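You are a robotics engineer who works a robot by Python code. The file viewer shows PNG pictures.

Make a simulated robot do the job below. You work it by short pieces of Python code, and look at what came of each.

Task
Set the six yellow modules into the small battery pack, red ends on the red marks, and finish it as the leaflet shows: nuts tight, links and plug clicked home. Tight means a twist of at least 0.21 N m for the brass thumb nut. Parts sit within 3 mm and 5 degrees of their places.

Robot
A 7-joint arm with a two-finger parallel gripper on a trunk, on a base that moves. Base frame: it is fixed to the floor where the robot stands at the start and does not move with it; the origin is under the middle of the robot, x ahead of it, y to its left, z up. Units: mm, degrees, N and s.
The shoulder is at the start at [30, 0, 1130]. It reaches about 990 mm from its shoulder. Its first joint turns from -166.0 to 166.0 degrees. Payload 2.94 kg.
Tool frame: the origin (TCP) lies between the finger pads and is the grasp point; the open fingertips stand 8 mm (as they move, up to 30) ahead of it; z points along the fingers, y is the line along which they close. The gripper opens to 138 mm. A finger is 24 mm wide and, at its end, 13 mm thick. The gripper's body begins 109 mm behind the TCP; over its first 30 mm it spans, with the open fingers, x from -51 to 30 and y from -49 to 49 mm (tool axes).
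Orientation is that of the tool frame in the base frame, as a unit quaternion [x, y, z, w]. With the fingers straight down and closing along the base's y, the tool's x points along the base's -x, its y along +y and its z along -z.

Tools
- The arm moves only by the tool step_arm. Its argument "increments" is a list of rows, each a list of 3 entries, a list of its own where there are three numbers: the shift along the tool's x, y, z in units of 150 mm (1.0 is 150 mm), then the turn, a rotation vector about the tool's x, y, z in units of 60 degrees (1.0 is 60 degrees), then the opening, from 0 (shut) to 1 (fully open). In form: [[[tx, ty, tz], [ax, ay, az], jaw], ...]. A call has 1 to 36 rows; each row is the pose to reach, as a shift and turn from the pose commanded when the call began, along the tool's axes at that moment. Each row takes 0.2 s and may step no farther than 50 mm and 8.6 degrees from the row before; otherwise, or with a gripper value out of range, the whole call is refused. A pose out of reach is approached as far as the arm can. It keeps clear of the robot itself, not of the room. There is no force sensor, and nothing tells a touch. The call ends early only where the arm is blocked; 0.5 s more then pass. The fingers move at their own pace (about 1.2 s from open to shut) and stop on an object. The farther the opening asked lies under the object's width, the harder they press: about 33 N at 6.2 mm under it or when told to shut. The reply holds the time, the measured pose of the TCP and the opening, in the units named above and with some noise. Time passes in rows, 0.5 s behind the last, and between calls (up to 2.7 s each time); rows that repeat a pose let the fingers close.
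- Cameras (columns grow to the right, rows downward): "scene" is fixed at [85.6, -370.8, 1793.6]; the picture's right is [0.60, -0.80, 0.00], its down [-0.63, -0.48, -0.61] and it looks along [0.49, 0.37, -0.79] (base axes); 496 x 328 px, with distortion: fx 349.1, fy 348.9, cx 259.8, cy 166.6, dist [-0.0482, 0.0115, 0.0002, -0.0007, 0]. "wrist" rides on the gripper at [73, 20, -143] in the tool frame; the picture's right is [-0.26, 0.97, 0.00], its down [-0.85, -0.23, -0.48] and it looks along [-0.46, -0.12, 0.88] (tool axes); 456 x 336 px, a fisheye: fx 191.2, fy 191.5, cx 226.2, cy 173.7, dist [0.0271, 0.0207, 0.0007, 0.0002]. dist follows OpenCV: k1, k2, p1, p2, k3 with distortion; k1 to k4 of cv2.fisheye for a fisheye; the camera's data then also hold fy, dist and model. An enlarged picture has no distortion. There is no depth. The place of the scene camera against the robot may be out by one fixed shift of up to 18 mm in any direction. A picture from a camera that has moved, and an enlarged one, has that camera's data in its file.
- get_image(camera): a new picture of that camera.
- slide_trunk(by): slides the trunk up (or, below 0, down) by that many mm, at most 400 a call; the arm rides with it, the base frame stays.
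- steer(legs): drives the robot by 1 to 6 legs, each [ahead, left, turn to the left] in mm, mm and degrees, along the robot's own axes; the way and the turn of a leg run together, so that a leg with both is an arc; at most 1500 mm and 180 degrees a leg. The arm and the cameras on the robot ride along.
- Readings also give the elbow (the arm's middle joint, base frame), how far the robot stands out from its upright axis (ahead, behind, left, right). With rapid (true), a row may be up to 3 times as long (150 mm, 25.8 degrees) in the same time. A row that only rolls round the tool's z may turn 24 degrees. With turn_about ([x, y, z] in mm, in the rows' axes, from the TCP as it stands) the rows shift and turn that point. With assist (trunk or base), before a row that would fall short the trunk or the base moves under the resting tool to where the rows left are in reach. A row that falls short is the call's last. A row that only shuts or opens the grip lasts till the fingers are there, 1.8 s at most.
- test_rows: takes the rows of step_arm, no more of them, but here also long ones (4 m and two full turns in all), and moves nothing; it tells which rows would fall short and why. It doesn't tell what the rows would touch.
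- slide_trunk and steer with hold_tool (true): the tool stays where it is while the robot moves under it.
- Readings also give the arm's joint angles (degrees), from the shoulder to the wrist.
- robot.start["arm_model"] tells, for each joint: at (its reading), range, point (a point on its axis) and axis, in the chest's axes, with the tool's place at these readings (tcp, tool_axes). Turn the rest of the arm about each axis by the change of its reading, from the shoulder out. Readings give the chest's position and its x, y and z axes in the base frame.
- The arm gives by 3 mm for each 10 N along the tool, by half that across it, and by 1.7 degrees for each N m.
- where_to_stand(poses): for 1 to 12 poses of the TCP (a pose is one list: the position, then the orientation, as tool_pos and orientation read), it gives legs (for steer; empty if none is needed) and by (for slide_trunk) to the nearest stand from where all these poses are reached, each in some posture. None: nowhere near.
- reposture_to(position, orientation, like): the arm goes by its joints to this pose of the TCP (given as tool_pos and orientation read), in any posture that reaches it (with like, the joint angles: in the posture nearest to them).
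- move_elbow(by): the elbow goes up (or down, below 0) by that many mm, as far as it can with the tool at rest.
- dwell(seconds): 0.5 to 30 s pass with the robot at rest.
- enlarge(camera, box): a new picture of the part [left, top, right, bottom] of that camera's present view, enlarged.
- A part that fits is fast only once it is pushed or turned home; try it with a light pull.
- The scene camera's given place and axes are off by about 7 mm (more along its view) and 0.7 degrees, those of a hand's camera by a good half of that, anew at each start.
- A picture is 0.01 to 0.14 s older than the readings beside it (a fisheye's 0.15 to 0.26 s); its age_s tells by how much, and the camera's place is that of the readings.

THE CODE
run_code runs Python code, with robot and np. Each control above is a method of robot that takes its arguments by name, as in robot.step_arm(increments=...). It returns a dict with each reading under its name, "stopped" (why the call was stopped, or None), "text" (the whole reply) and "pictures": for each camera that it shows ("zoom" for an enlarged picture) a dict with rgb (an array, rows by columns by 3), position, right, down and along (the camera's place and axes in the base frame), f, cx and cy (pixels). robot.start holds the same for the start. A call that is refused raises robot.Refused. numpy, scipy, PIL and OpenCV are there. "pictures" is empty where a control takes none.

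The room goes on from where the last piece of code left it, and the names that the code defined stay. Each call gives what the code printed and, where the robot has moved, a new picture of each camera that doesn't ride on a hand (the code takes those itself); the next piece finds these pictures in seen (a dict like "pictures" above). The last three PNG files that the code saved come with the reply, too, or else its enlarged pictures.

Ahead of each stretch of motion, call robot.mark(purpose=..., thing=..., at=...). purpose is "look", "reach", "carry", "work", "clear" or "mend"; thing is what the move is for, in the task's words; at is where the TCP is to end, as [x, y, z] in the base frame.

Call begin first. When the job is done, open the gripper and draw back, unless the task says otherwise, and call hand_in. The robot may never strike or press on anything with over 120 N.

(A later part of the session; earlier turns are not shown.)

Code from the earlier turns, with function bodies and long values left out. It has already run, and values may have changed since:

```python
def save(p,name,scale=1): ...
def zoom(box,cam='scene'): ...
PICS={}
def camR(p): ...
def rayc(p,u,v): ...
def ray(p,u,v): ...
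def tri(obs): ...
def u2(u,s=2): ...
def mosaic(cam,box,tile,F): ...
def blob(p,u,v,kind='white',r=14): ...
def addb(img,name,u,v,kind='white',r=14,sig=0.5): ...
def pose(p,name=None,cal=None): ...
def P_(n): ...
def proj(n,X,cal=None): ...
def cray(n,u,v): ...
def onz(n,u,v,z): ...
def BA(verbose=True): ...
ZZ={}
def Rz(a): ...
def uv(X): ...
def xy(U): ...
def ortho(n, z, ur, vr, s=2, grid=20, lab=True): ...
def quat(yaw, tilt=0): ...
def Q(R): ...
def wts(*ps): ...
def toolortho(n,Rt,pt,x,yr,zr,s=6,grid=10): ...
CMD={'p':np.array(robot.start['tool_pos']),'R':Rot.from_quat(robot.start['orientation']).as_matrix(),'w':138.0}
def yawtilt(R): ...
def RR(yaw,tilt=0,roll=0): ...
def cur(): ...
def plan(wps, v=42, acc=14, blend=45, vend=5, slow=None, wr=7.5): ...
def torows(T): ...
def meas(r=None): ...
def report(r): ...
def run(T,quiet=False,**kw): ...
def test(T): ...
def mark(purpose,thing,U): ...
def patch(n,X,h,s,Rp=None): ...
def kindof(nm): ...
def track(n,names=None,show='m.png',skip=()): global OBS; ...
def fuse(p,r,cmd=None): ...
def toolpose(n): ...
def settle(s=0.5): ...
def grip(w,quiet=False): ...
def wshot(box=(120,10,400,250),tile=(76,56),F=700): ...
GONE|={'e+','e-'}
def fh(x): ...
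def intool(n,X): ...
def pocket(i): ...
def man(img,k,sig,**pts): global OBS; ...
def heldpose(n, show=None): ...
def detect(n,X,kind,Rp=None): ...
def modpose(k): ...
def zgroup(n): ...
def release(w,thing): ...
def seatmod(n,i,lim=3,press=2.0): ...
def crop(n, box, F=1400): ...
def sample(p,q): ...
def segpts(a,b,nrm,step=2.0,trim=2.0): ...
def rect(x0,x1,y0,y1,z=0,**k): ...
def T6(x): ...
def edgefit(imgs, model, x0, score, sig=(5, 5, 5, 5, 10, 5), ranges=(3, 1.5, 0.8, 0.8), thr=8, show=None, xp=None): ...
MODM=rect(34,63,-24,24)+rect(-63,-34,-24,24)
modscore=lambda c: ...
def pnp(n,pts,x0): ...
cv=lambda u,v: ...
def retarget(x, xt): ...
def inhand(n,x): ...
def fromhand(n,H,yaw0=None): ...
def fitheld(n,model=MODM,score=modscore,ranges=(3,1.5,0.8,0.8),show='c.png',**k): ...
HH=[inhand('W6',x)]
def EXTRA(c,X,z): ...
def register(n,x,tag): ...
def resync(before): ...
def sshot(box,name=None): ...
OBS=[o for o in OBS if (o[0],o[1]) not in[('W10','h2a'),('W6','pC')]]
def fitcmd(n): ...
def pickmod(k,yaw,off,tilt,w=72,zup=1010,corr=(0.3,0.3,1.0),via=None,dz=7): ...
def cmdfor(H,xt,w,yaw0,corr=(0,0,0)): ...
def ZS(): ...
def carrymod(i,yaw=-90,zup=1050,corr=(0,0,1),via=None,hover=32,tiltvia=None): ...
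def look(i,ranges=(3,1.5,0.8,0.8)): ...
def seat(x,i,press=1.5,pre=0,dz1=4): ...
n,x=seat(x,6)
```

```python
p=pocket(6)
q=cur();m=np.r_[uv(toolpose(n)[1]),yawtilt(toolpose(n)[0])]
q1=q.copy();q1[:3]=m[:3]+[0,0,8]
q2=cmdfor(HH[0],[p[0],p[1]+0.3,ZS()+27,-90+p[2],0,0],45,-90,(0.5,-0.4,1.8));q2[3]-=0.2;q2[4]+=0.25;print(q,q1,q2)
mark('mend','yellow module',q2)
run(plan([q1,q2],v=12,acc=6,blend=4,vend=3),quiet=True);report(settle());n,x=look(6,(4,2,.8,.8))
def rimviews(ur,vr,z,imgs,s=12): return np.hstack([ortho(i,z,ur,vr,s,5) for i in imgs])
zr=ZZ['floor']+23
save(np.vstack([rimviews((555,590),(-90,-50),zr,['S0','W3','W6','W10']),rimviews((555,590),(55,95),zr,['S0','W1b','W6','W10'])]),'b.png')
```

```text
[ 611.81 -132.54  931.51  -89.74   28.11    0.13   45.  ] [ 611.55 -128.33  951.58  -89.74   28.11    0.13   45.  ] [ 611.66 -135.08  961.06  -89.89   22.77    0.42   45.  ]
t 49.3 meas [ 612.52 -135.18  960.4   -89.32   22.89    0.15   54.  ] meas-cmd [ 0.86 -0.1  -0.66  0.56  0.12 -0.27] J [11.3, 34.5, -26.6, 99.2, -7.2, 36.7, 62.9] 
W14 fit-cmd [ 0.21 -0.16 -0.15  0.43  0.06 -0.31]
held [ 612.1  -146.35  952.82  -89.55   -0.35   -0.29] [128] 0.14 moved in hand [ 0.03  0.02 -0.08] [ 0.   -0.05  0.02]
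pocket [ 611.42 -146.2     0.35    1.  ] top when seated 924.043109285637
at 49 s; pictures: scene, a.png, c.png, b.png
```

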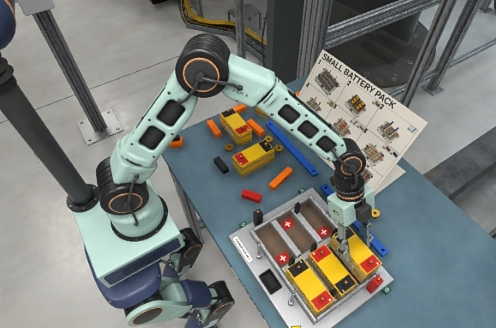

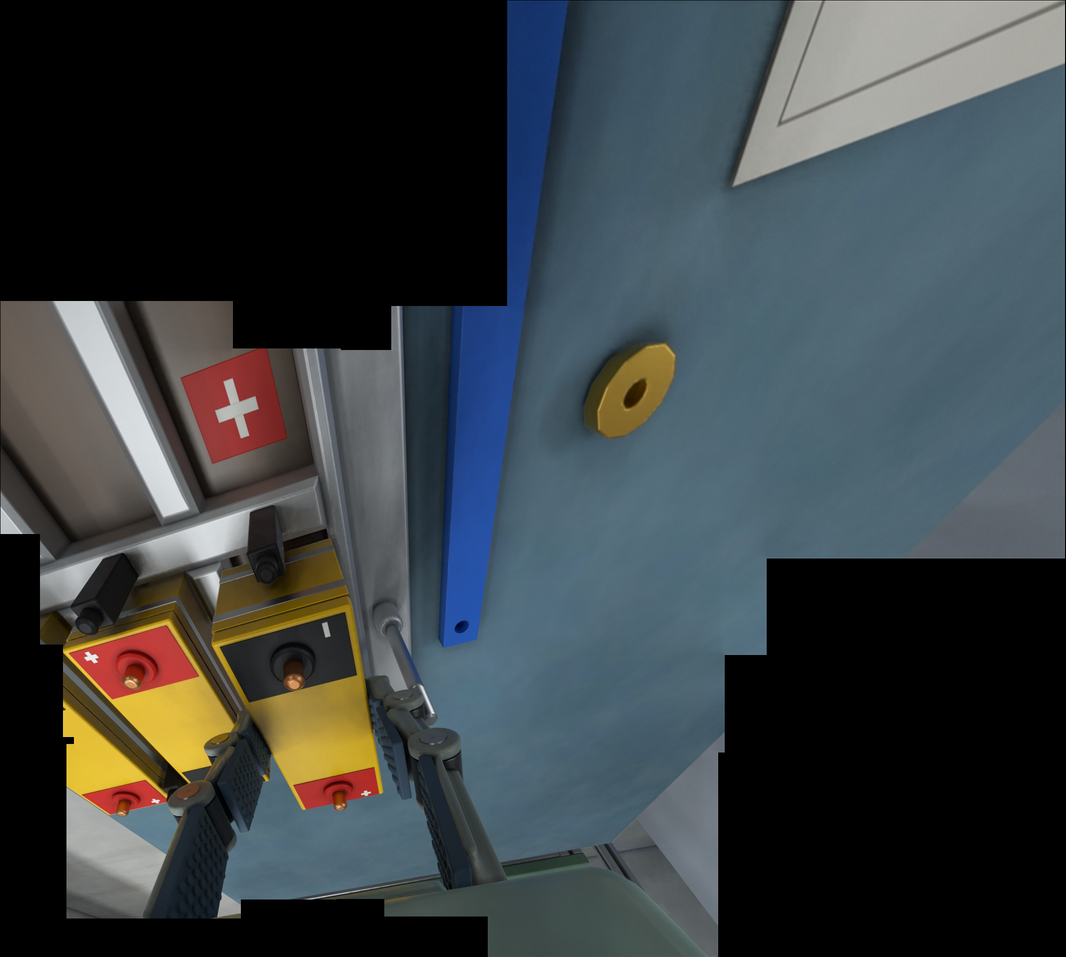

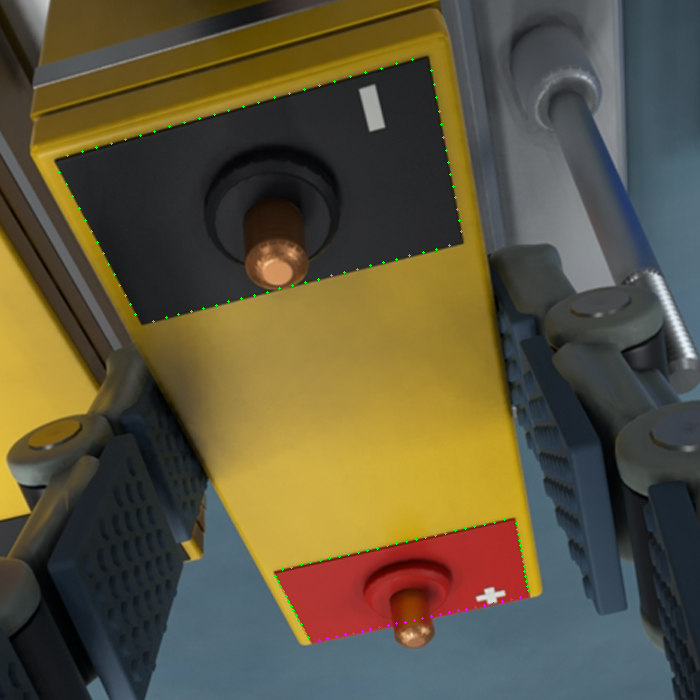

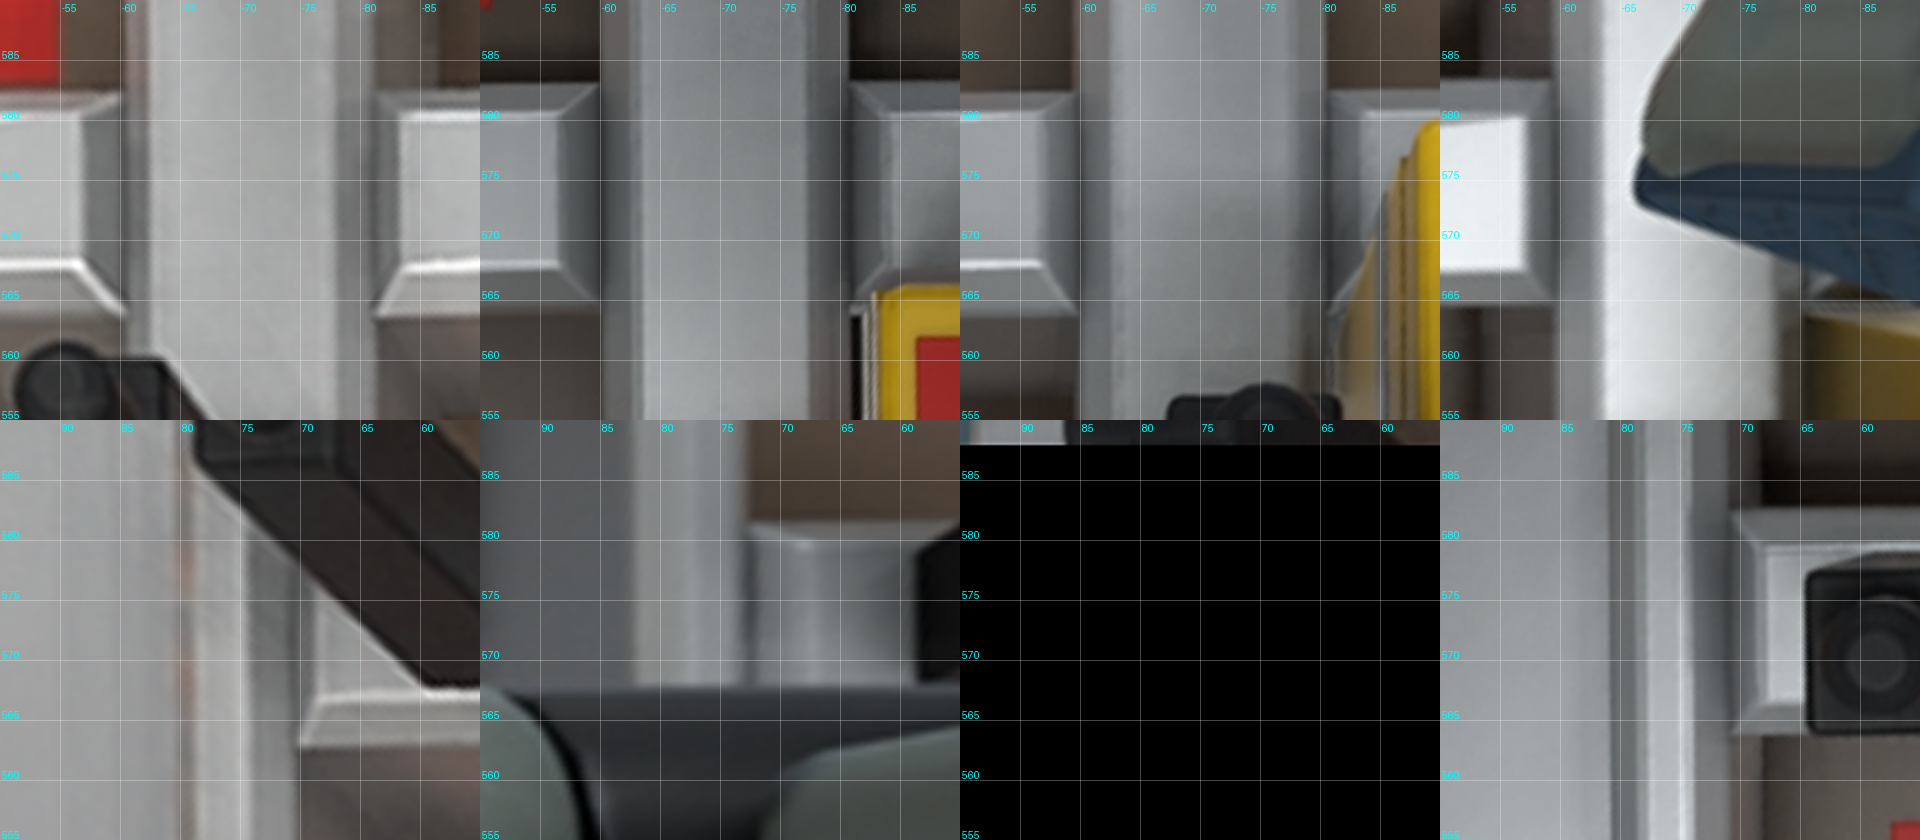

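```python
def bottom(x):
    R,t=T6(x);return uv(R@np.array([0,0,-64])+t)
q=cur();q[2]-=5.5;q[3]-=0.1;q[5]+=0.1
run(plan([q],v=3,acc=3,vend=2),quiet=True);report(settle());n,x=look(6);print('bottom',bottom(x))
```

```text
t 50.4 meas [ 611.5  -134.7   955.3   -89.36   22.86    0.32   54.  ] meas-cmd [-0.16  0.38 -0.26  0.63  0.09 -0.2 ] J [11.4, 35.0, -26.6, 99.6, -7.2, 35.9, 63.1] 
W15 fit-cmd [-0.62 -0.25 -0.05  0.52  0.05 -0.36]
held [ 611.27 -146.48  947.35  -89.53   -0.35   -0.24] [128] 0.14 moved in hand [-0.01 -0.01  0.08] [-0.   -0.   -0.01]
pocket [ 611.44 -146.09    0.36    1.  ] top when seated 923.9804442091183
bottom [ 611.01 -146.87  883.35]
at 50 s; pictures: scene, b.png, a.png, c.png
```

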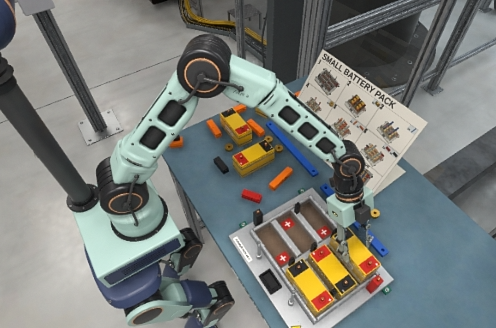

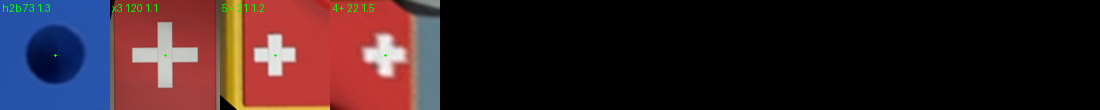

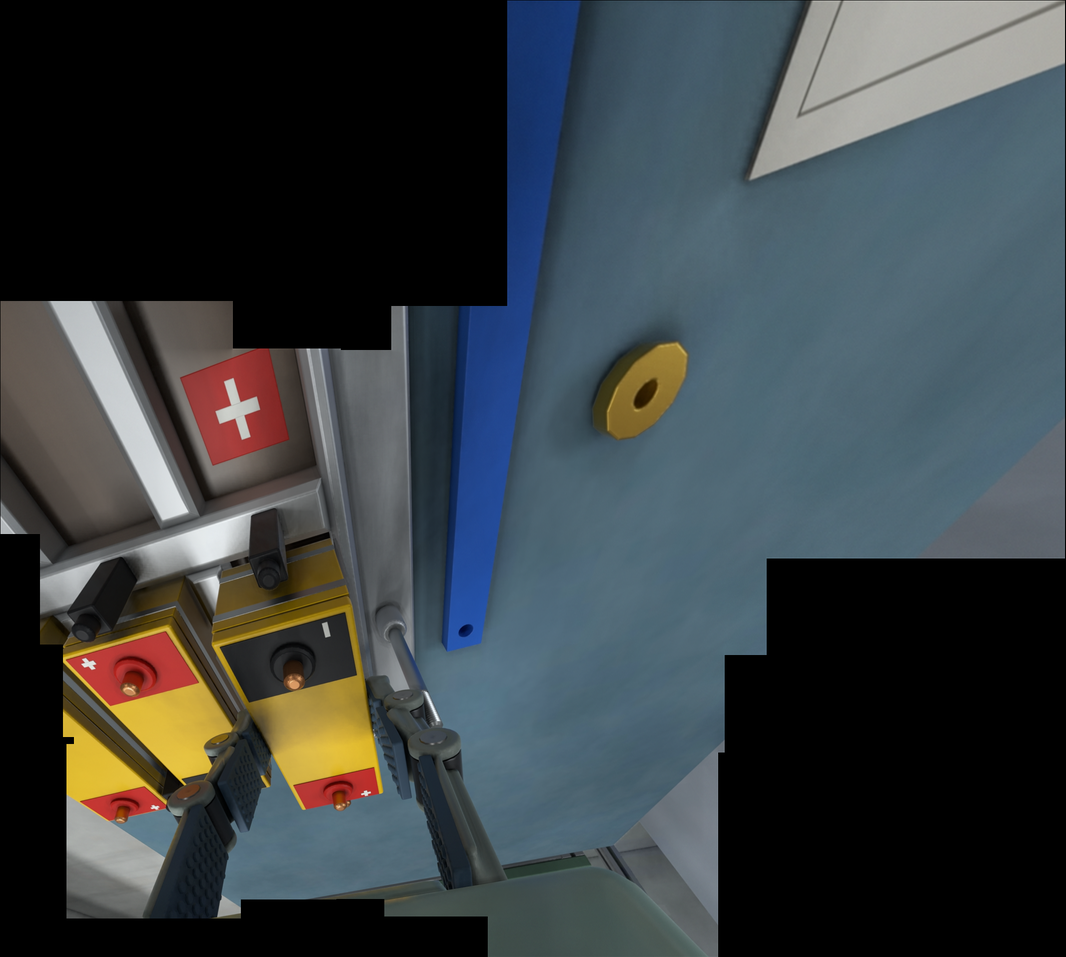

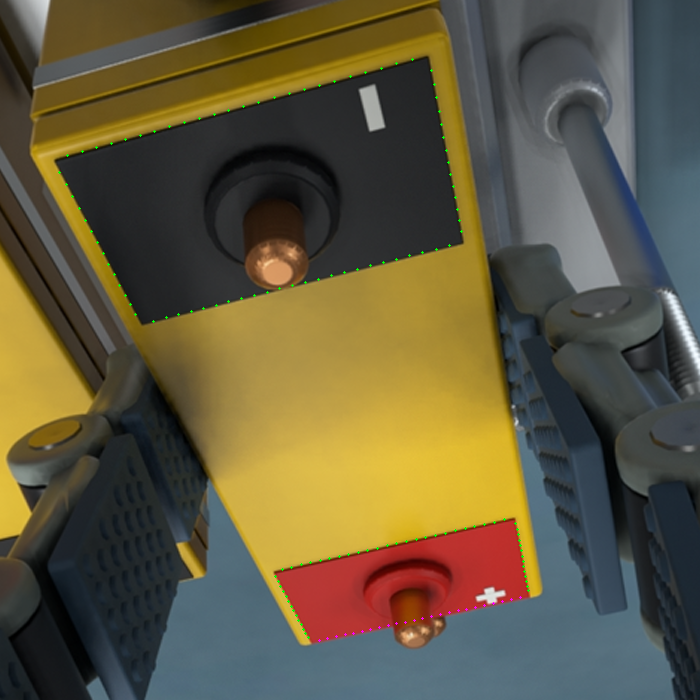

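```python
s=sshot((318,245,390,299))
print(edgefit([s],MODM,x,modscore,sig=(5,5,.01,5,.01,.01)),edgefit([s,n],MODM,x,modscore))
a=ortho(n,881,(575,650),(-100,-55),12,5);b=ortho(s,881,(575,650),(-235,-190),12,5)
save(np.hstack([a,b]),'a.png');save(PICS[s],'b.png',2)
```

```text
(array([ 611.25, -146.38,  947.35,  -89.51,   -0.35,   -0.24]), [76], 0.07123148209271708) (array([ 611.28, -146.4 ,  947.42,  -89.54,   -0.31,   -0.21]), [76, 128], 0.13483022859765734)
at 50 s; pictures: a.png, b.png
```

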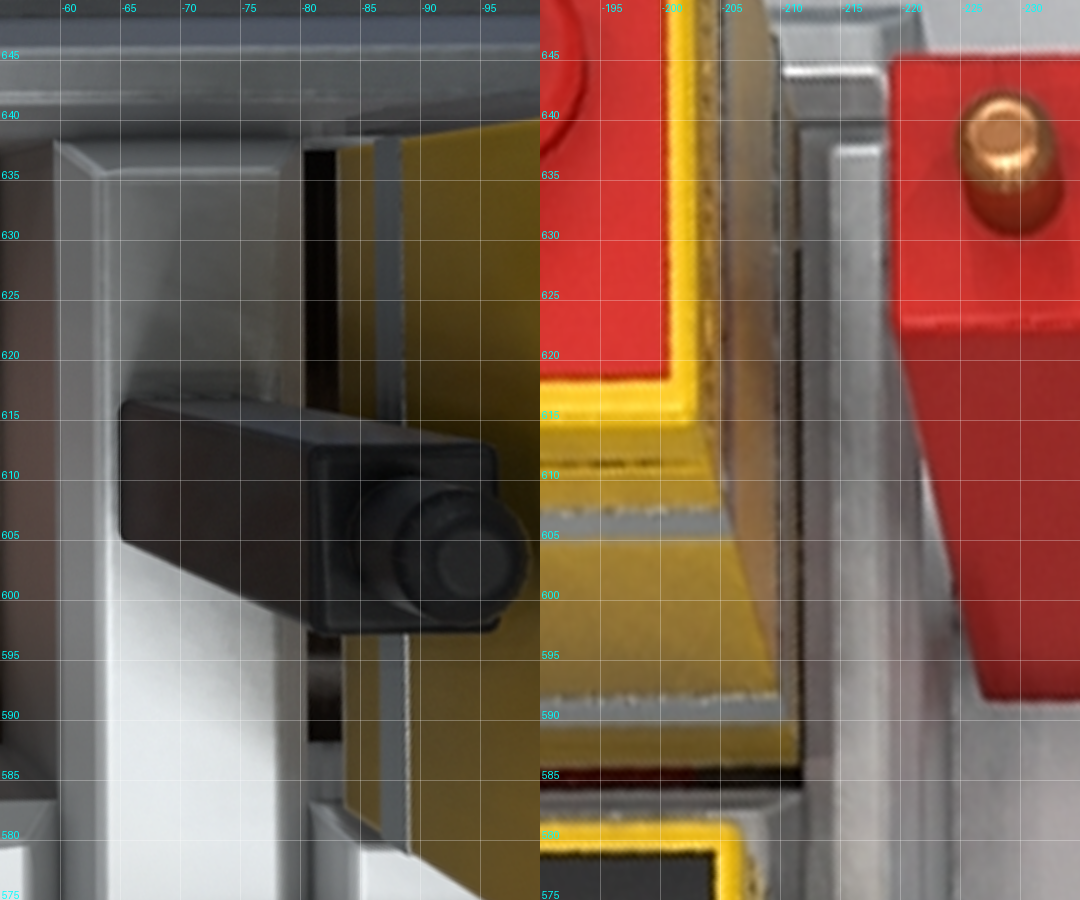

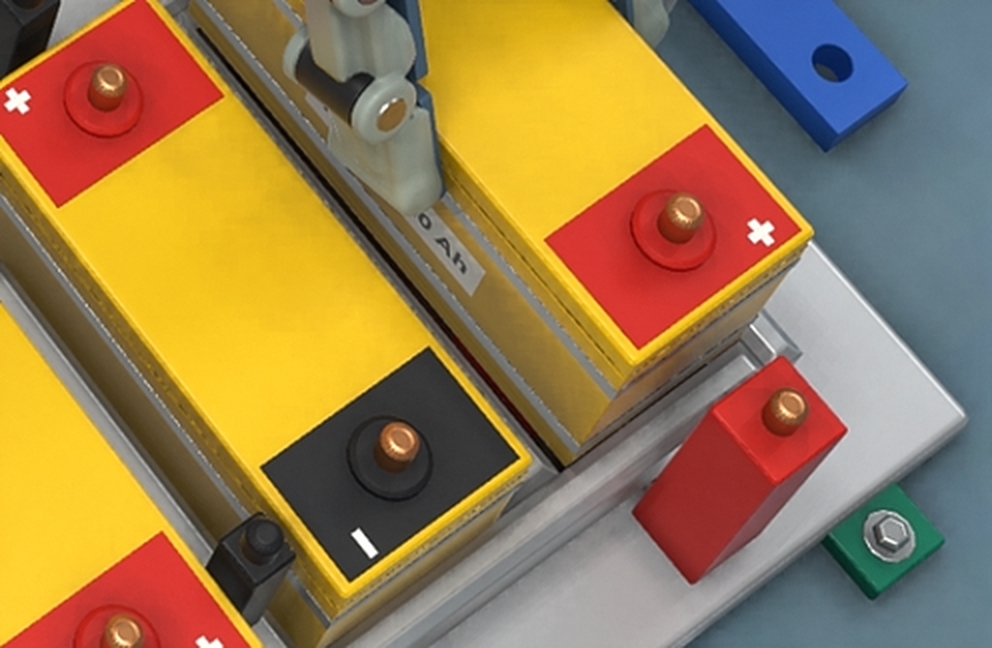

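```python
def ease_in(x,i,press=1.2,bias=(0,0)):
    p=pocket(i);b=bottom(x);q=cur();d0=meas()[2]-q[2];yaw=90 if i in(2,5) else -90
    e=(yaw+p[2]-x[3]+180)%360-180
    q1=q.copy();q1[:2]+=p[:2]-b[:2]+bias;q1[3]+=e;q1[2]-=max(0.5,b[2]-884.5);print('shift',q1-q);assert np.abs(q1-q)[[0,1,3]].max()<2.5
    q2=q1.copy();q2[2]=q[2]-(b[2]-876)
    T=np.vstack([plan([q1],v=4,acc=4,vend=2),np.linspace(q1,q2,5)[1:]]);run(T)
    if meas()[2]-cur()[2]-d0>1.6: print('CAUGHT');return look(i)
    q3=q2.copy();q3[2]=q[2]-(x[2]-ZS())-press
    run(plan([q3],v=9,acc=5,vend=3),quiet=True);report(settle());return look(i)
mark('carry','yellow module',[612,-134,931])
n,x=ease_in(x,6)
```

```text
shift [ 0.43  0.78 -0.5  -0.1   0.    0.    0.  ]
t 51.7 meas [ 610.14 -133.6   948.    -89.79   22.7     0.38   54.  ] meas-cmd [-1.95  0.71 -0.21  0.3  -0.06 -0.14] J [11.2, 35.7, -26.5, 99.9, -6.9, 35.0, 63.6] 
t 53.0 meas [ 611.56 -134.57  932.9   -89.71   22.6     0.43   54.  ] meas-cmd [-0.53 -0.27  1.91  0.38 -0.17 -0.09] J [11.5, 37.3, -26.3, 100.2, -6.6, 33.1, 63.8] 
W17 fit-cmd [-0.34  0.24  1.58  0.32 -0.06 -0.12]
held [ 611.95 -145.3   924.39  -89.68    0.09    0.07] [128] 0.13 moved in hand [-0.1  -0.02  0.04] [-0.1   0.33 -0.02]
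pocket [ 611.4  -146.13    0.36    1.  ] top when seated 924.0383993234643
at 53 s; pictures: scene, b.png, a.png, c.png
```

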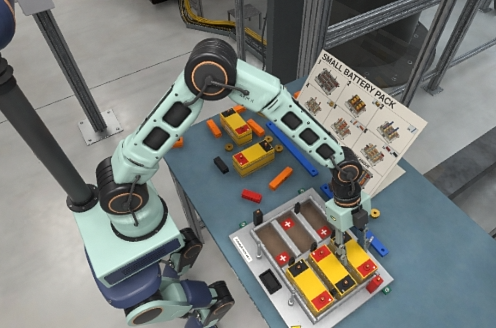

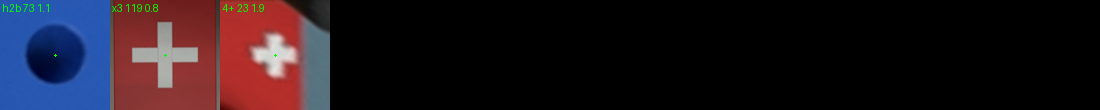

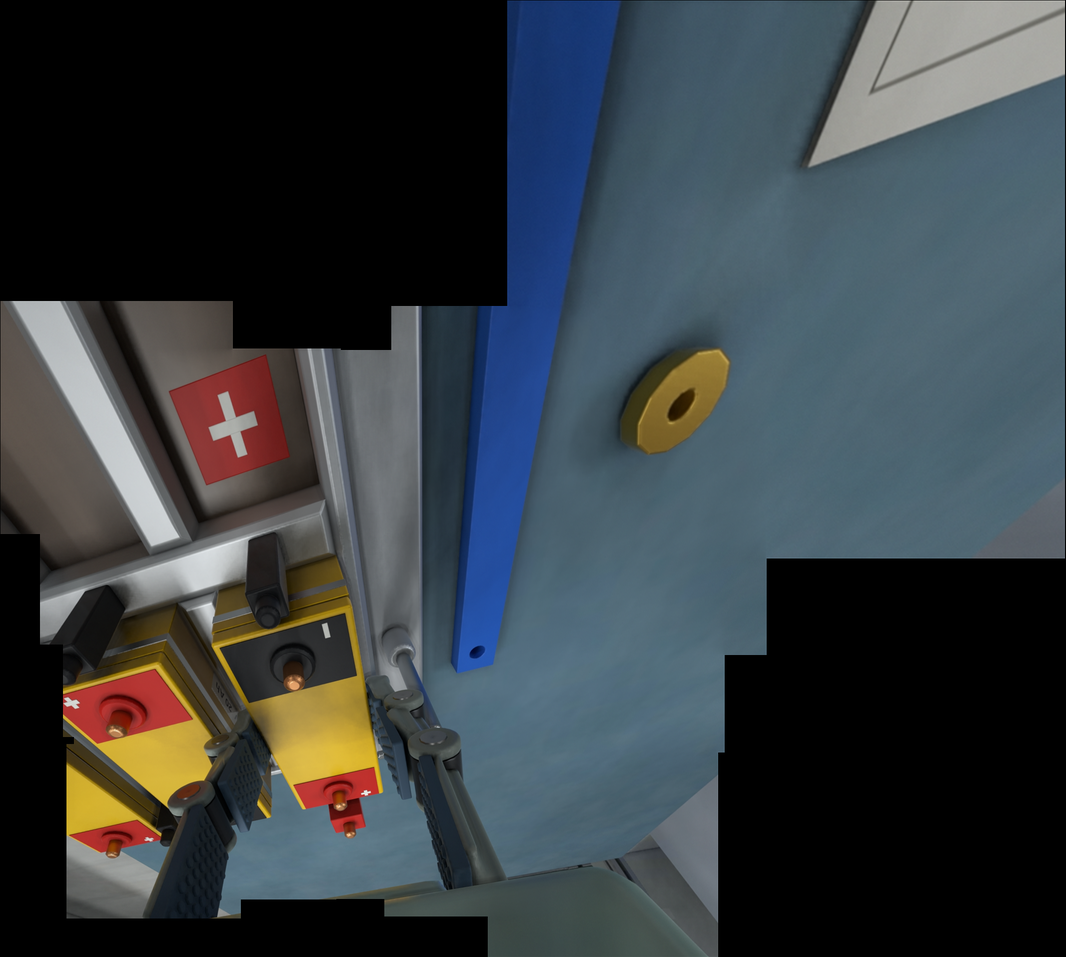

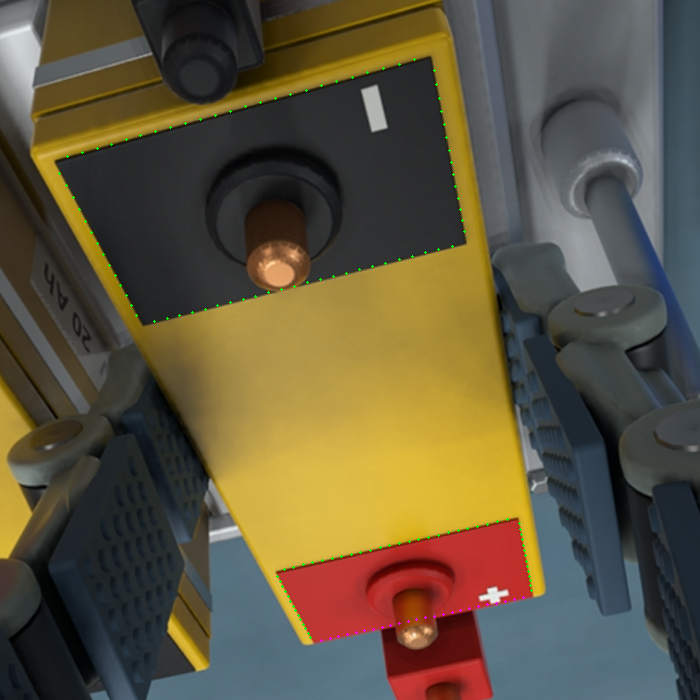

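```python
register(n,x,'6')
release(59.5,'yellow module')
def leave(zup=1010,d=45):
    q=cur();a=q.copy();a[:3]+=uv(-CMD['R'][:,2])*d;b=a.copy();b[2]=max(zup,a[2]+5);b[:2]+=(a[:2]-q[:2])*.5;return [a,b]
def pickmod(k,yaw,off,tilt,w=72,zup=1010,corr=(0.5,0.3,1.0),via=(),dz=7):
    c,a=modpose(k);yaw=yaw+((a-yaw+90)%180-90)
    g=c[:2]-off*np.array([np.cos(np.radians(yaw)),np.sin(np.radians(yaw))])+corr[:2]
    tgt=np.array([g[0],g[1],c[2]+dz+corr[2],yaw,tilt,0,w])
    T=plan(leave(zup)+list(via)+[np.r_[tgt[:2],zup,tgt[3:]],tgt],slow=(25,14),blend=[20,35]+[60]*len(via)+[45]);test(T)
    mark('reach','yellow module',tgt);run(T,quiet=True);grip(45)
    n=wshot((110,10,390,240));GONE.update({k+'+',k+'-'});track(n,show='b.png');BA(False)
    c,a=modpose(k);x,kk,e=edgefit([n],MODM,np.r_[c,a,0,0],modscore,show='c.png');HH[0]=inhand(n,x)
    print(n,'fit-cmd',fitcmd(n),'module',x,kk,e,'was',c,a,'in hand',HH[0][1]);save(PICS[n],'a.png',0.5)
    return n
n=pickmod('D',0,0,0)
s=sshot((270,225,385,315));track(s,['4+','4-','5+','5-','6+','6-'],show=None);BA(False)
for k in '456': print(k,modpose(k),pocket(int(k)))
```

```text
20 every row is in reach
t 59.6 meas [573.81 298.09 919.     1.83  -0.15   0.21  54.1 ] meas-cmd [-2.44 -0.3  -1.56  0.34 -0.15  0.21] J [-6.7, 22.1, 3.1, 120.9, -1.7, 37.2, 9.3] 
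W18 fit-cmd [-2.2  -0.24 -1.46  0.29 -0.09  0.1 ] module [ 575.73  298.15  911.79 -178.53    0.15    0.01] [152] 0.09967666037413529 was [575.64 298.13 912.58] -178.5081812336549 in hand [-1.69 -0.06  7.31]
4 (array([ 462.91, -146.64,  924.7 ]), np.float64(-89.44477058155168)) [ 463.32 -147.03    0.37    1.  ]
5 (array([ 536.85, -147.06,  924.67]), np.float64(90.35828135804404)) [ 537.32 -146.55    0.37    1.  ]
6 (array([ 611.94, -145.49,  924.72]), np.float64(-89.63042221748718)) [ 611.33 -146.07    0.37    1.  ]
at 60 s; pictures: scene, b.png, c.png, a.png
```

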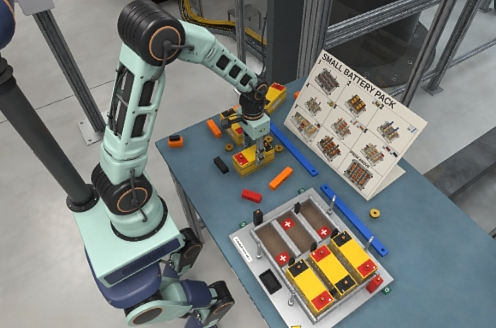

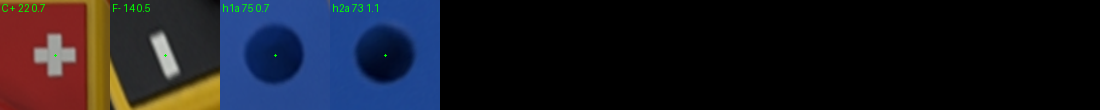

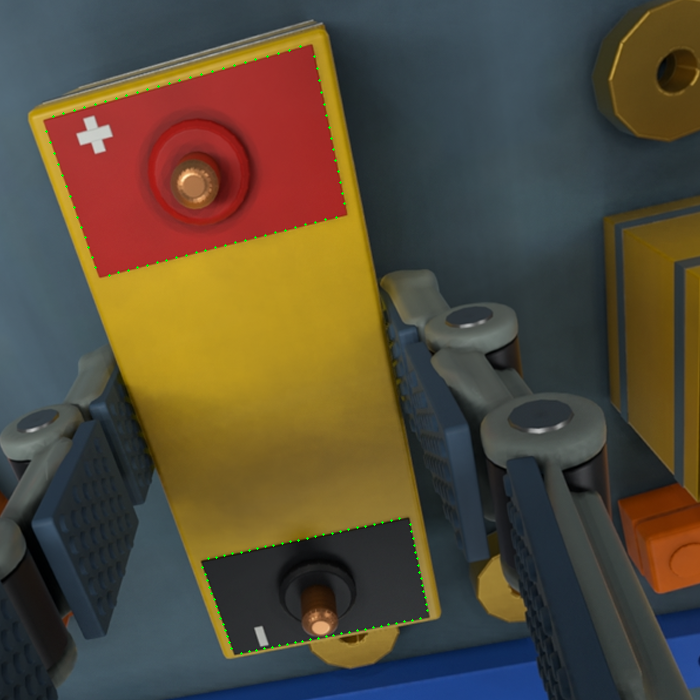

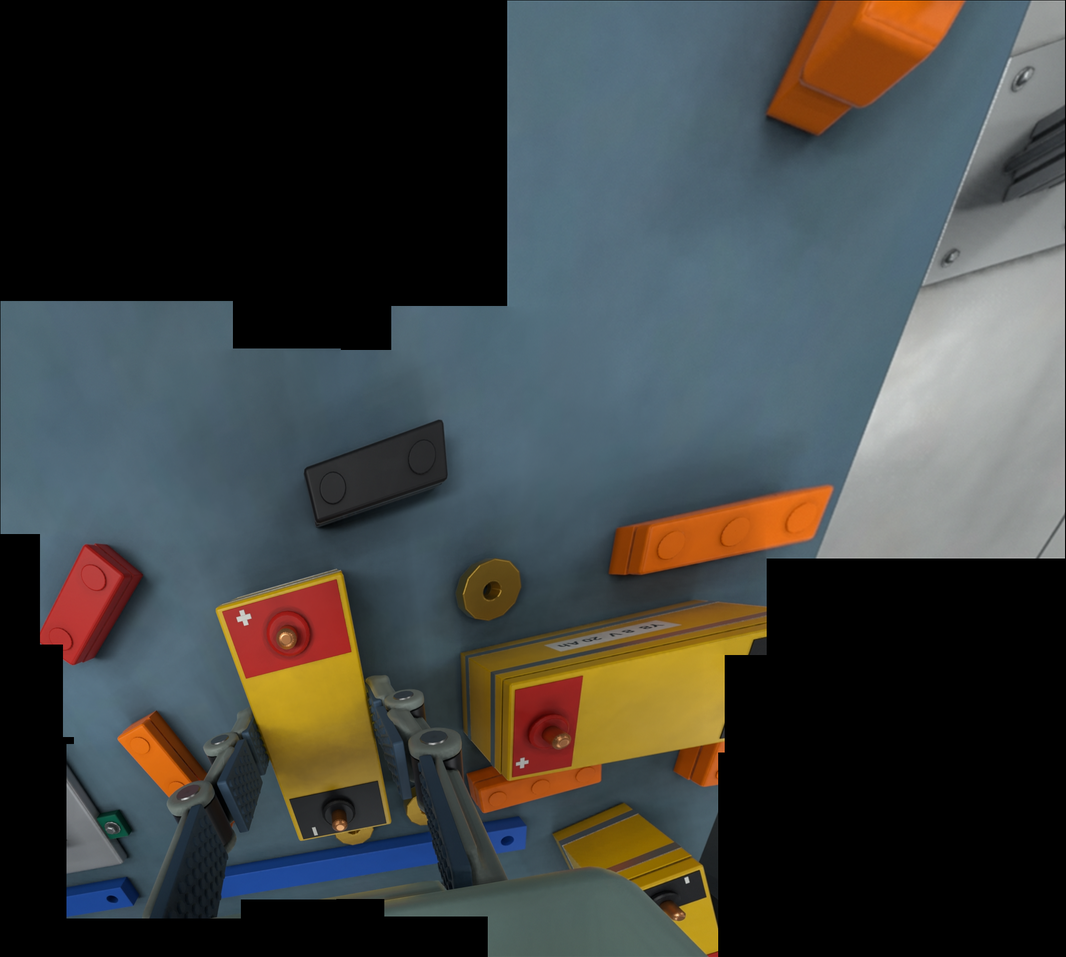

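```python
n,x=carrymod(2,hover=28,corr=(1.0,0,1.3));print('bottom',bottom(x))
```

```text
[537.37   7.12 960.72 -89.32  -0.25   0.11  45.  ]
20 every row is in reach
t 64.6 meas [537.22   7.41 961.1  -88.92  -0.13  -0.19  54.1 ] meas-cmd [-0.14  0.29  0.38  0.4   0.11 -0.29] J [15.7, 20.8, -19.3, 115.2, 9.4, 45.7, 48.8] 
W20 fit-cmd [-0.3  -1.18  0.1   0.27  0.16 -0.36]
held [537.01   4.26 953.56  90.66   0.12   0.41] [152] 0.09 moved in hand [ 0.    0.01 -0.06] [ 0.05  0.04 -0.01]
pocket [536.33   5.55   0.37   1.  ] top when seated 924.1690724580124
bottom [536.56   4.13 889.56]
at 65 s; pictures: scene, b.png, a.png, c.png
```

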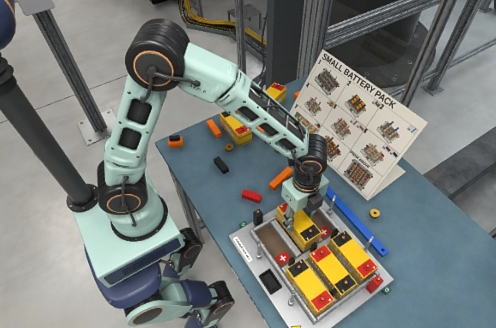

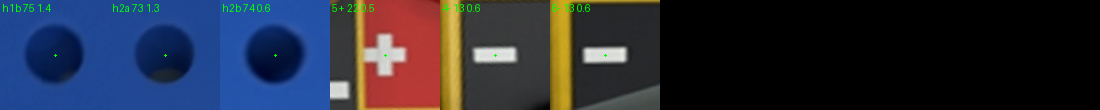

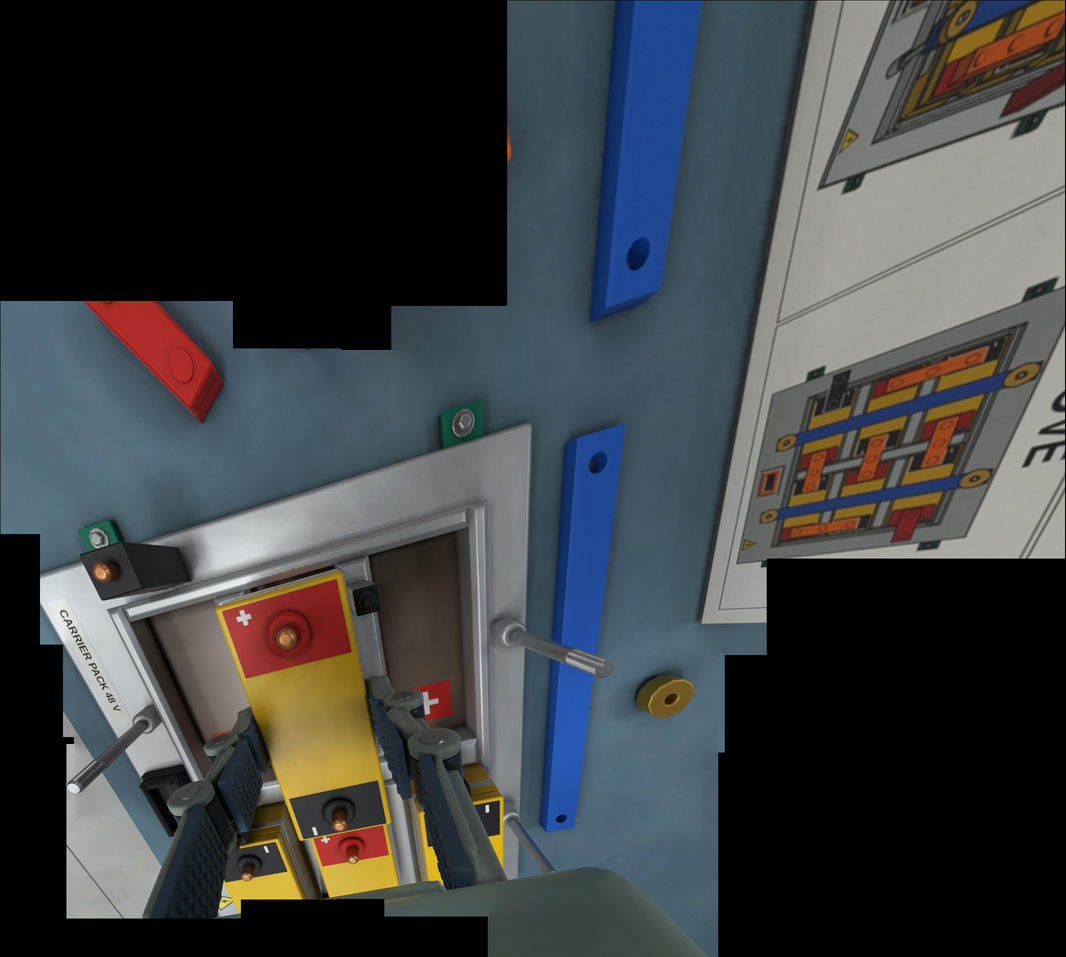

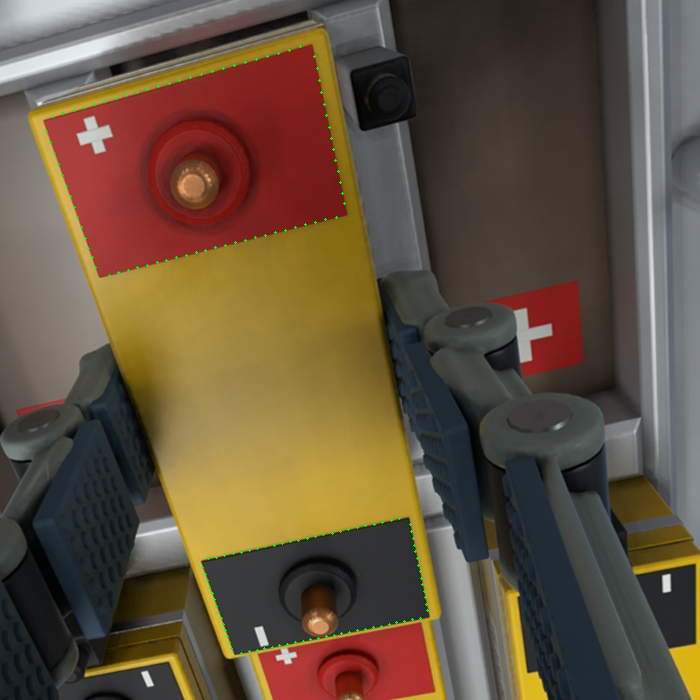

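```python
n,x=ease_in(x,2)
```

```text
shift [-0.23  1.43 -5.06 -0.29  0.    0.    0.  ]
t 66.0 meas [537.94   7.77 945.8  -89.49  -0.07  -0.09  54.1 ] meas-cmd [ 0.81 -0.77 -1.36  0.11  0.18 -0.2 ] J [15.8, 22.2, -19.0, 116.0, 10.3, 43.6, 48.8] 
t 67.3 meas [536.01   7.82 932.4  -89.49  -0.07  -0.09  54.1 ] meas-cmd [-1.13 -0.73  2.27  0.11  0.18 -0.2 ] J [16.3, 23.9, -18.4, 116.7, 11.2, 41.2, 48.0] 
W21 fit-cmd [-0.11 -0.69  1.35  0.17  0.18 -0.21]
held [536.95   6.16 924.23  90.3    0.07   0.2 ] [152] 0.09 moved in hand [-0.02 -0.02 -0.01] [-0.06  0.06 -0.03]
pocket [536.28   5.56   0.37   1.  ] top when seated 924.2068831811616
at 67 s; pictures: scene, b.png, a.png, c.png
```

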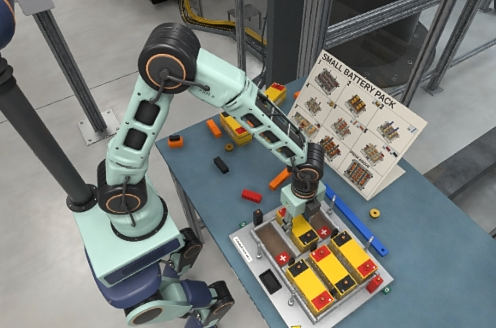

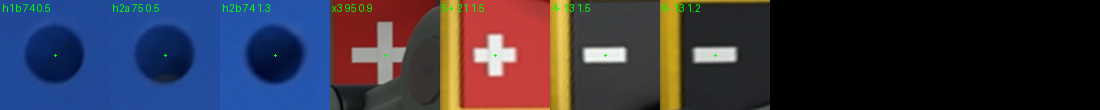

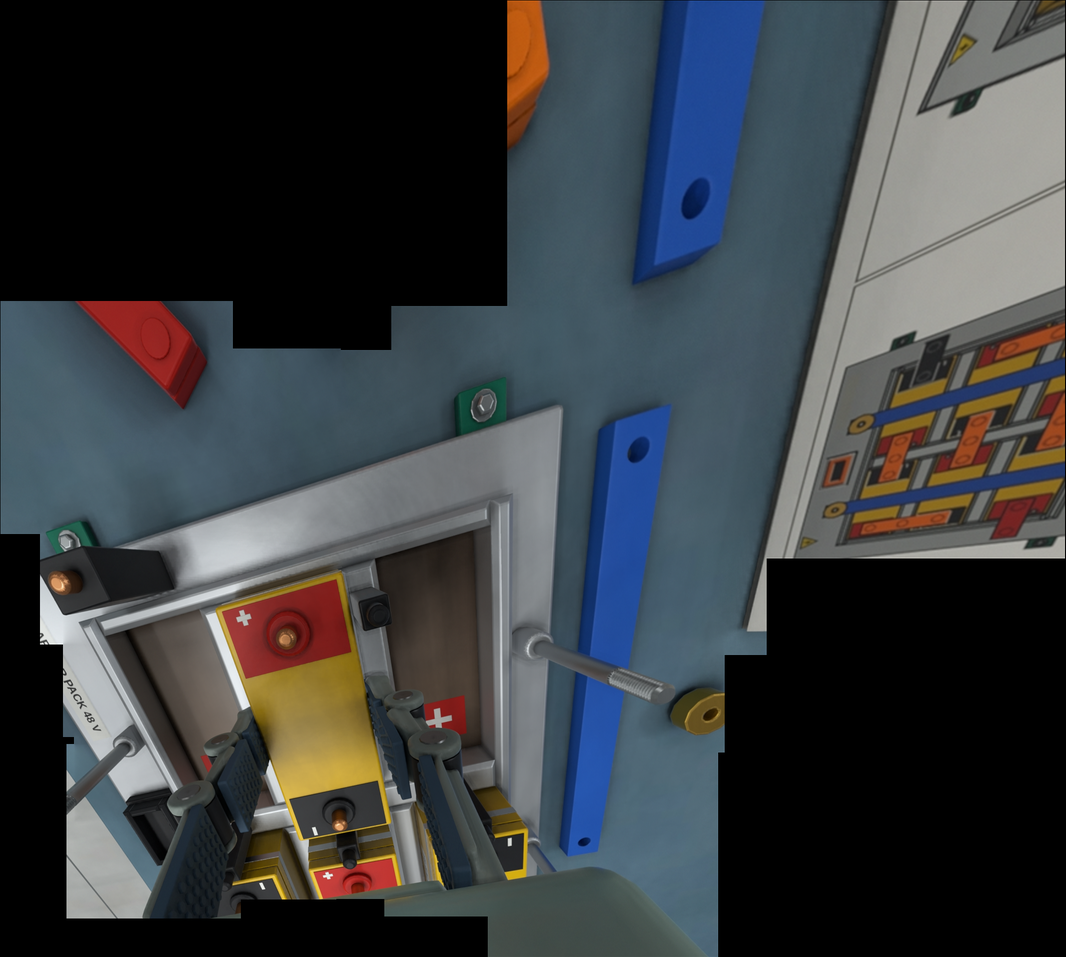

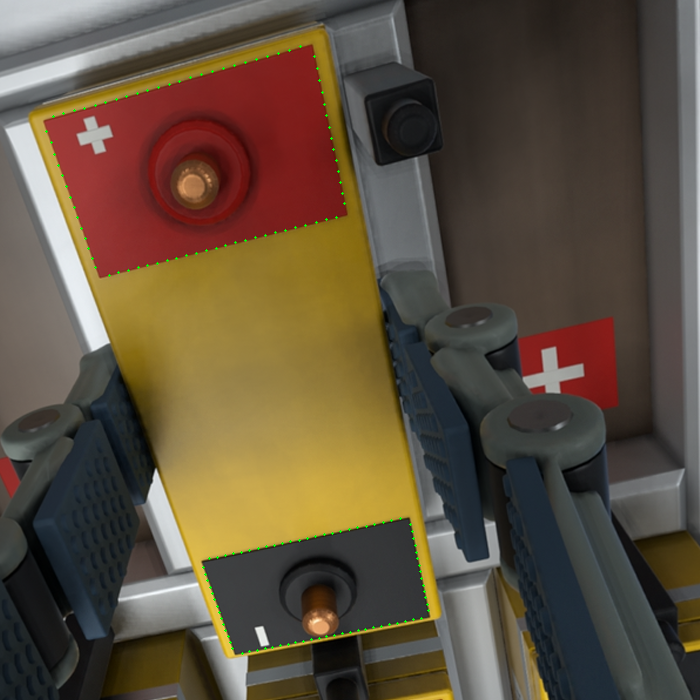

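```python
register(n,x,'2');GONE|={'x2','x4','x5','x6'}
OBS=[o for o in OBS if (o[0],o[1]) not in[('W21','x3')]]
release(61,'yellow module')
n=pickmod('C',-90,-14.5,-28,corr=(1.0,0.3,1.2))
s=sshot((250,190,385,315));track(s,['2+','2-','4+','4-','5+','5-','6+','6-'],show=None);BA(False)
for k in '2456': print(k,modpose(k),pocket(int(k)))
```

```text
18 every row is in reach
t 72.7 meas [597.01 440.9  920.2  -89.42 -28.23   0.01  54.  ] meas-cmd [-1.66  1.64 -0.73  0.22 -0.23  0.01] J [-6.7, 28.9, 4.5, 116.6, 44.4, 38.0, 63.9] 
W22 fit-cmd [-1.11  0.13 -1.11  0.11 -0.02  0.02] module [597.4  454.23 912.23 -89.69  -0.24   0.06] [152] 0.0521179932642266 was [597.48 453.74 912.98] -89.61193482142303 in hand [ 9.53 -0.04 13.67]
2 (array([536.93,   6.24, 925.02]), np.float64(90.35127017442186)) [536.33   5.67   0.4    1.  ]
4 (array([ 462.95, -146.5 ,  925.03]), np.float64(-89.41719353872057)) [ 463.37 -146.87    0.4     1.  ]
5 (array([ 536.87, -146.88,  925.02]), np.float64(90.3916709934907)) [ 537.38 -146.36    0.4     1.  ]
6 (array([ 612.04, -145.26,  925.05]), np.float64(-89.62234582570109)) [ 611.39 -145.84    0.4     1.  ]
at 73 s; pictures: scene, b.png, c.png, a.png
```

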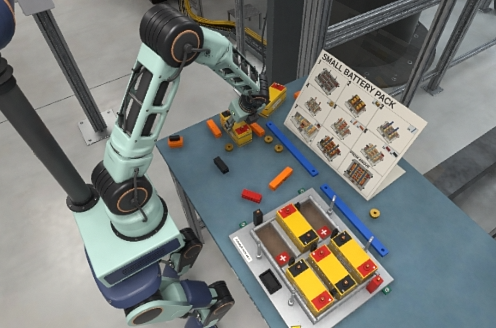

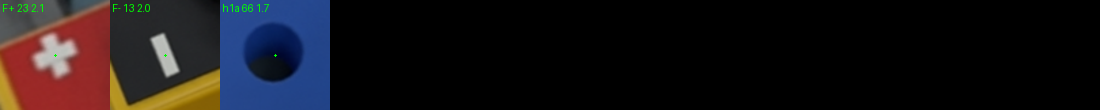

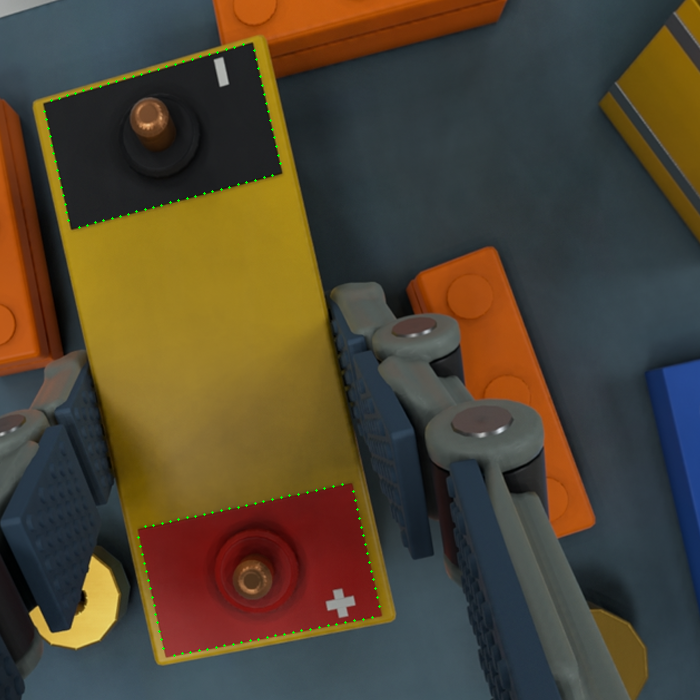

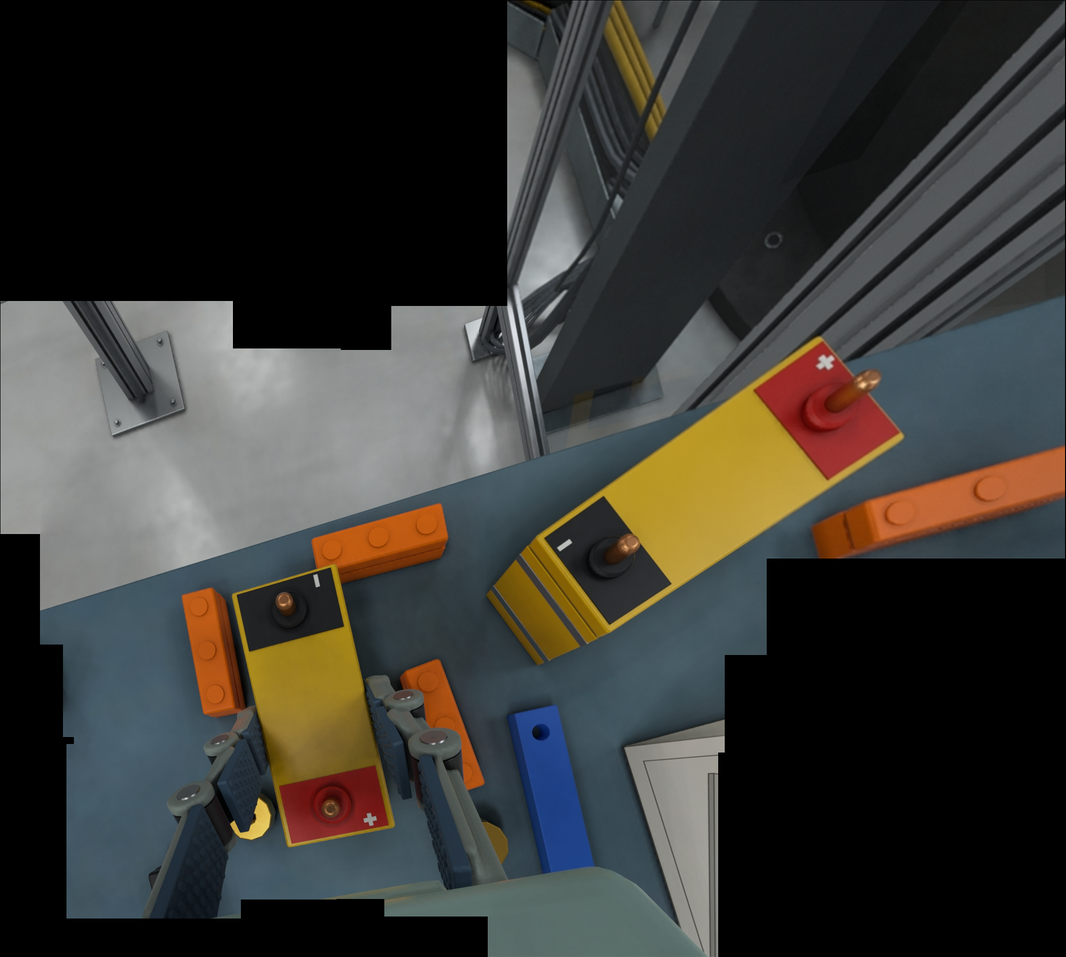

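```python
OBS=[o for o in OBS if (o[0],o[1]) not in[('W22','h1a')]]
_det2=detect
def detect(n,X,kind,Rp=None):
    d=_det2(n,X,kind,Rp)
    if d is not None and kind=='hole' and d[1]<71: return d[0],d[1],False,d[3]
    return d
GONE|={'x1'}
n,x=carrymod(1,hover=28,corr=(0.6,0.3,0.8));print('bottom',bottom(x))
s=sshot((250,205,322,259));print(edgefit([s],MODM,x,modscore,sig=(5,5,.01,5,.01,.01)))
```

```text
[463.1   -9.41 960.76 -89.48 -28.27  -0.05  45.  ]
19 every row is in reach
t 77.6 meas [464.7  -10.54 961.2  -89.43 -27.99  -0.03  54.  ] meas-cmd [ 1.6  -1.12  0.44  0.05  0.28  0.02] J [33.9, 30.1, -22.9, 107.7, 27.7, 71.5, 18.1] 
W24 fit-cmd [ 0.51 -2.12  0.57 -0.05  0.27 -0.12]
held [463.4    3.2  953.92 -89.6   -0.24  -0.11] [152] 0.05 moved in hand [ 0.   -0.01 -0.21] [0.   0.03 0.01]
pocket [462.37   5.3    0.39   1.  ] top when seated 924.609513457272
bottom [463.28   2.93 889.92]
(array([463.42,   3.09, 953.92, -89.55,  -0.24,  -0.11]), [94], 0.14414773988917853)
at 78 s; pictures: scene, b.png, a.png, c.png
```

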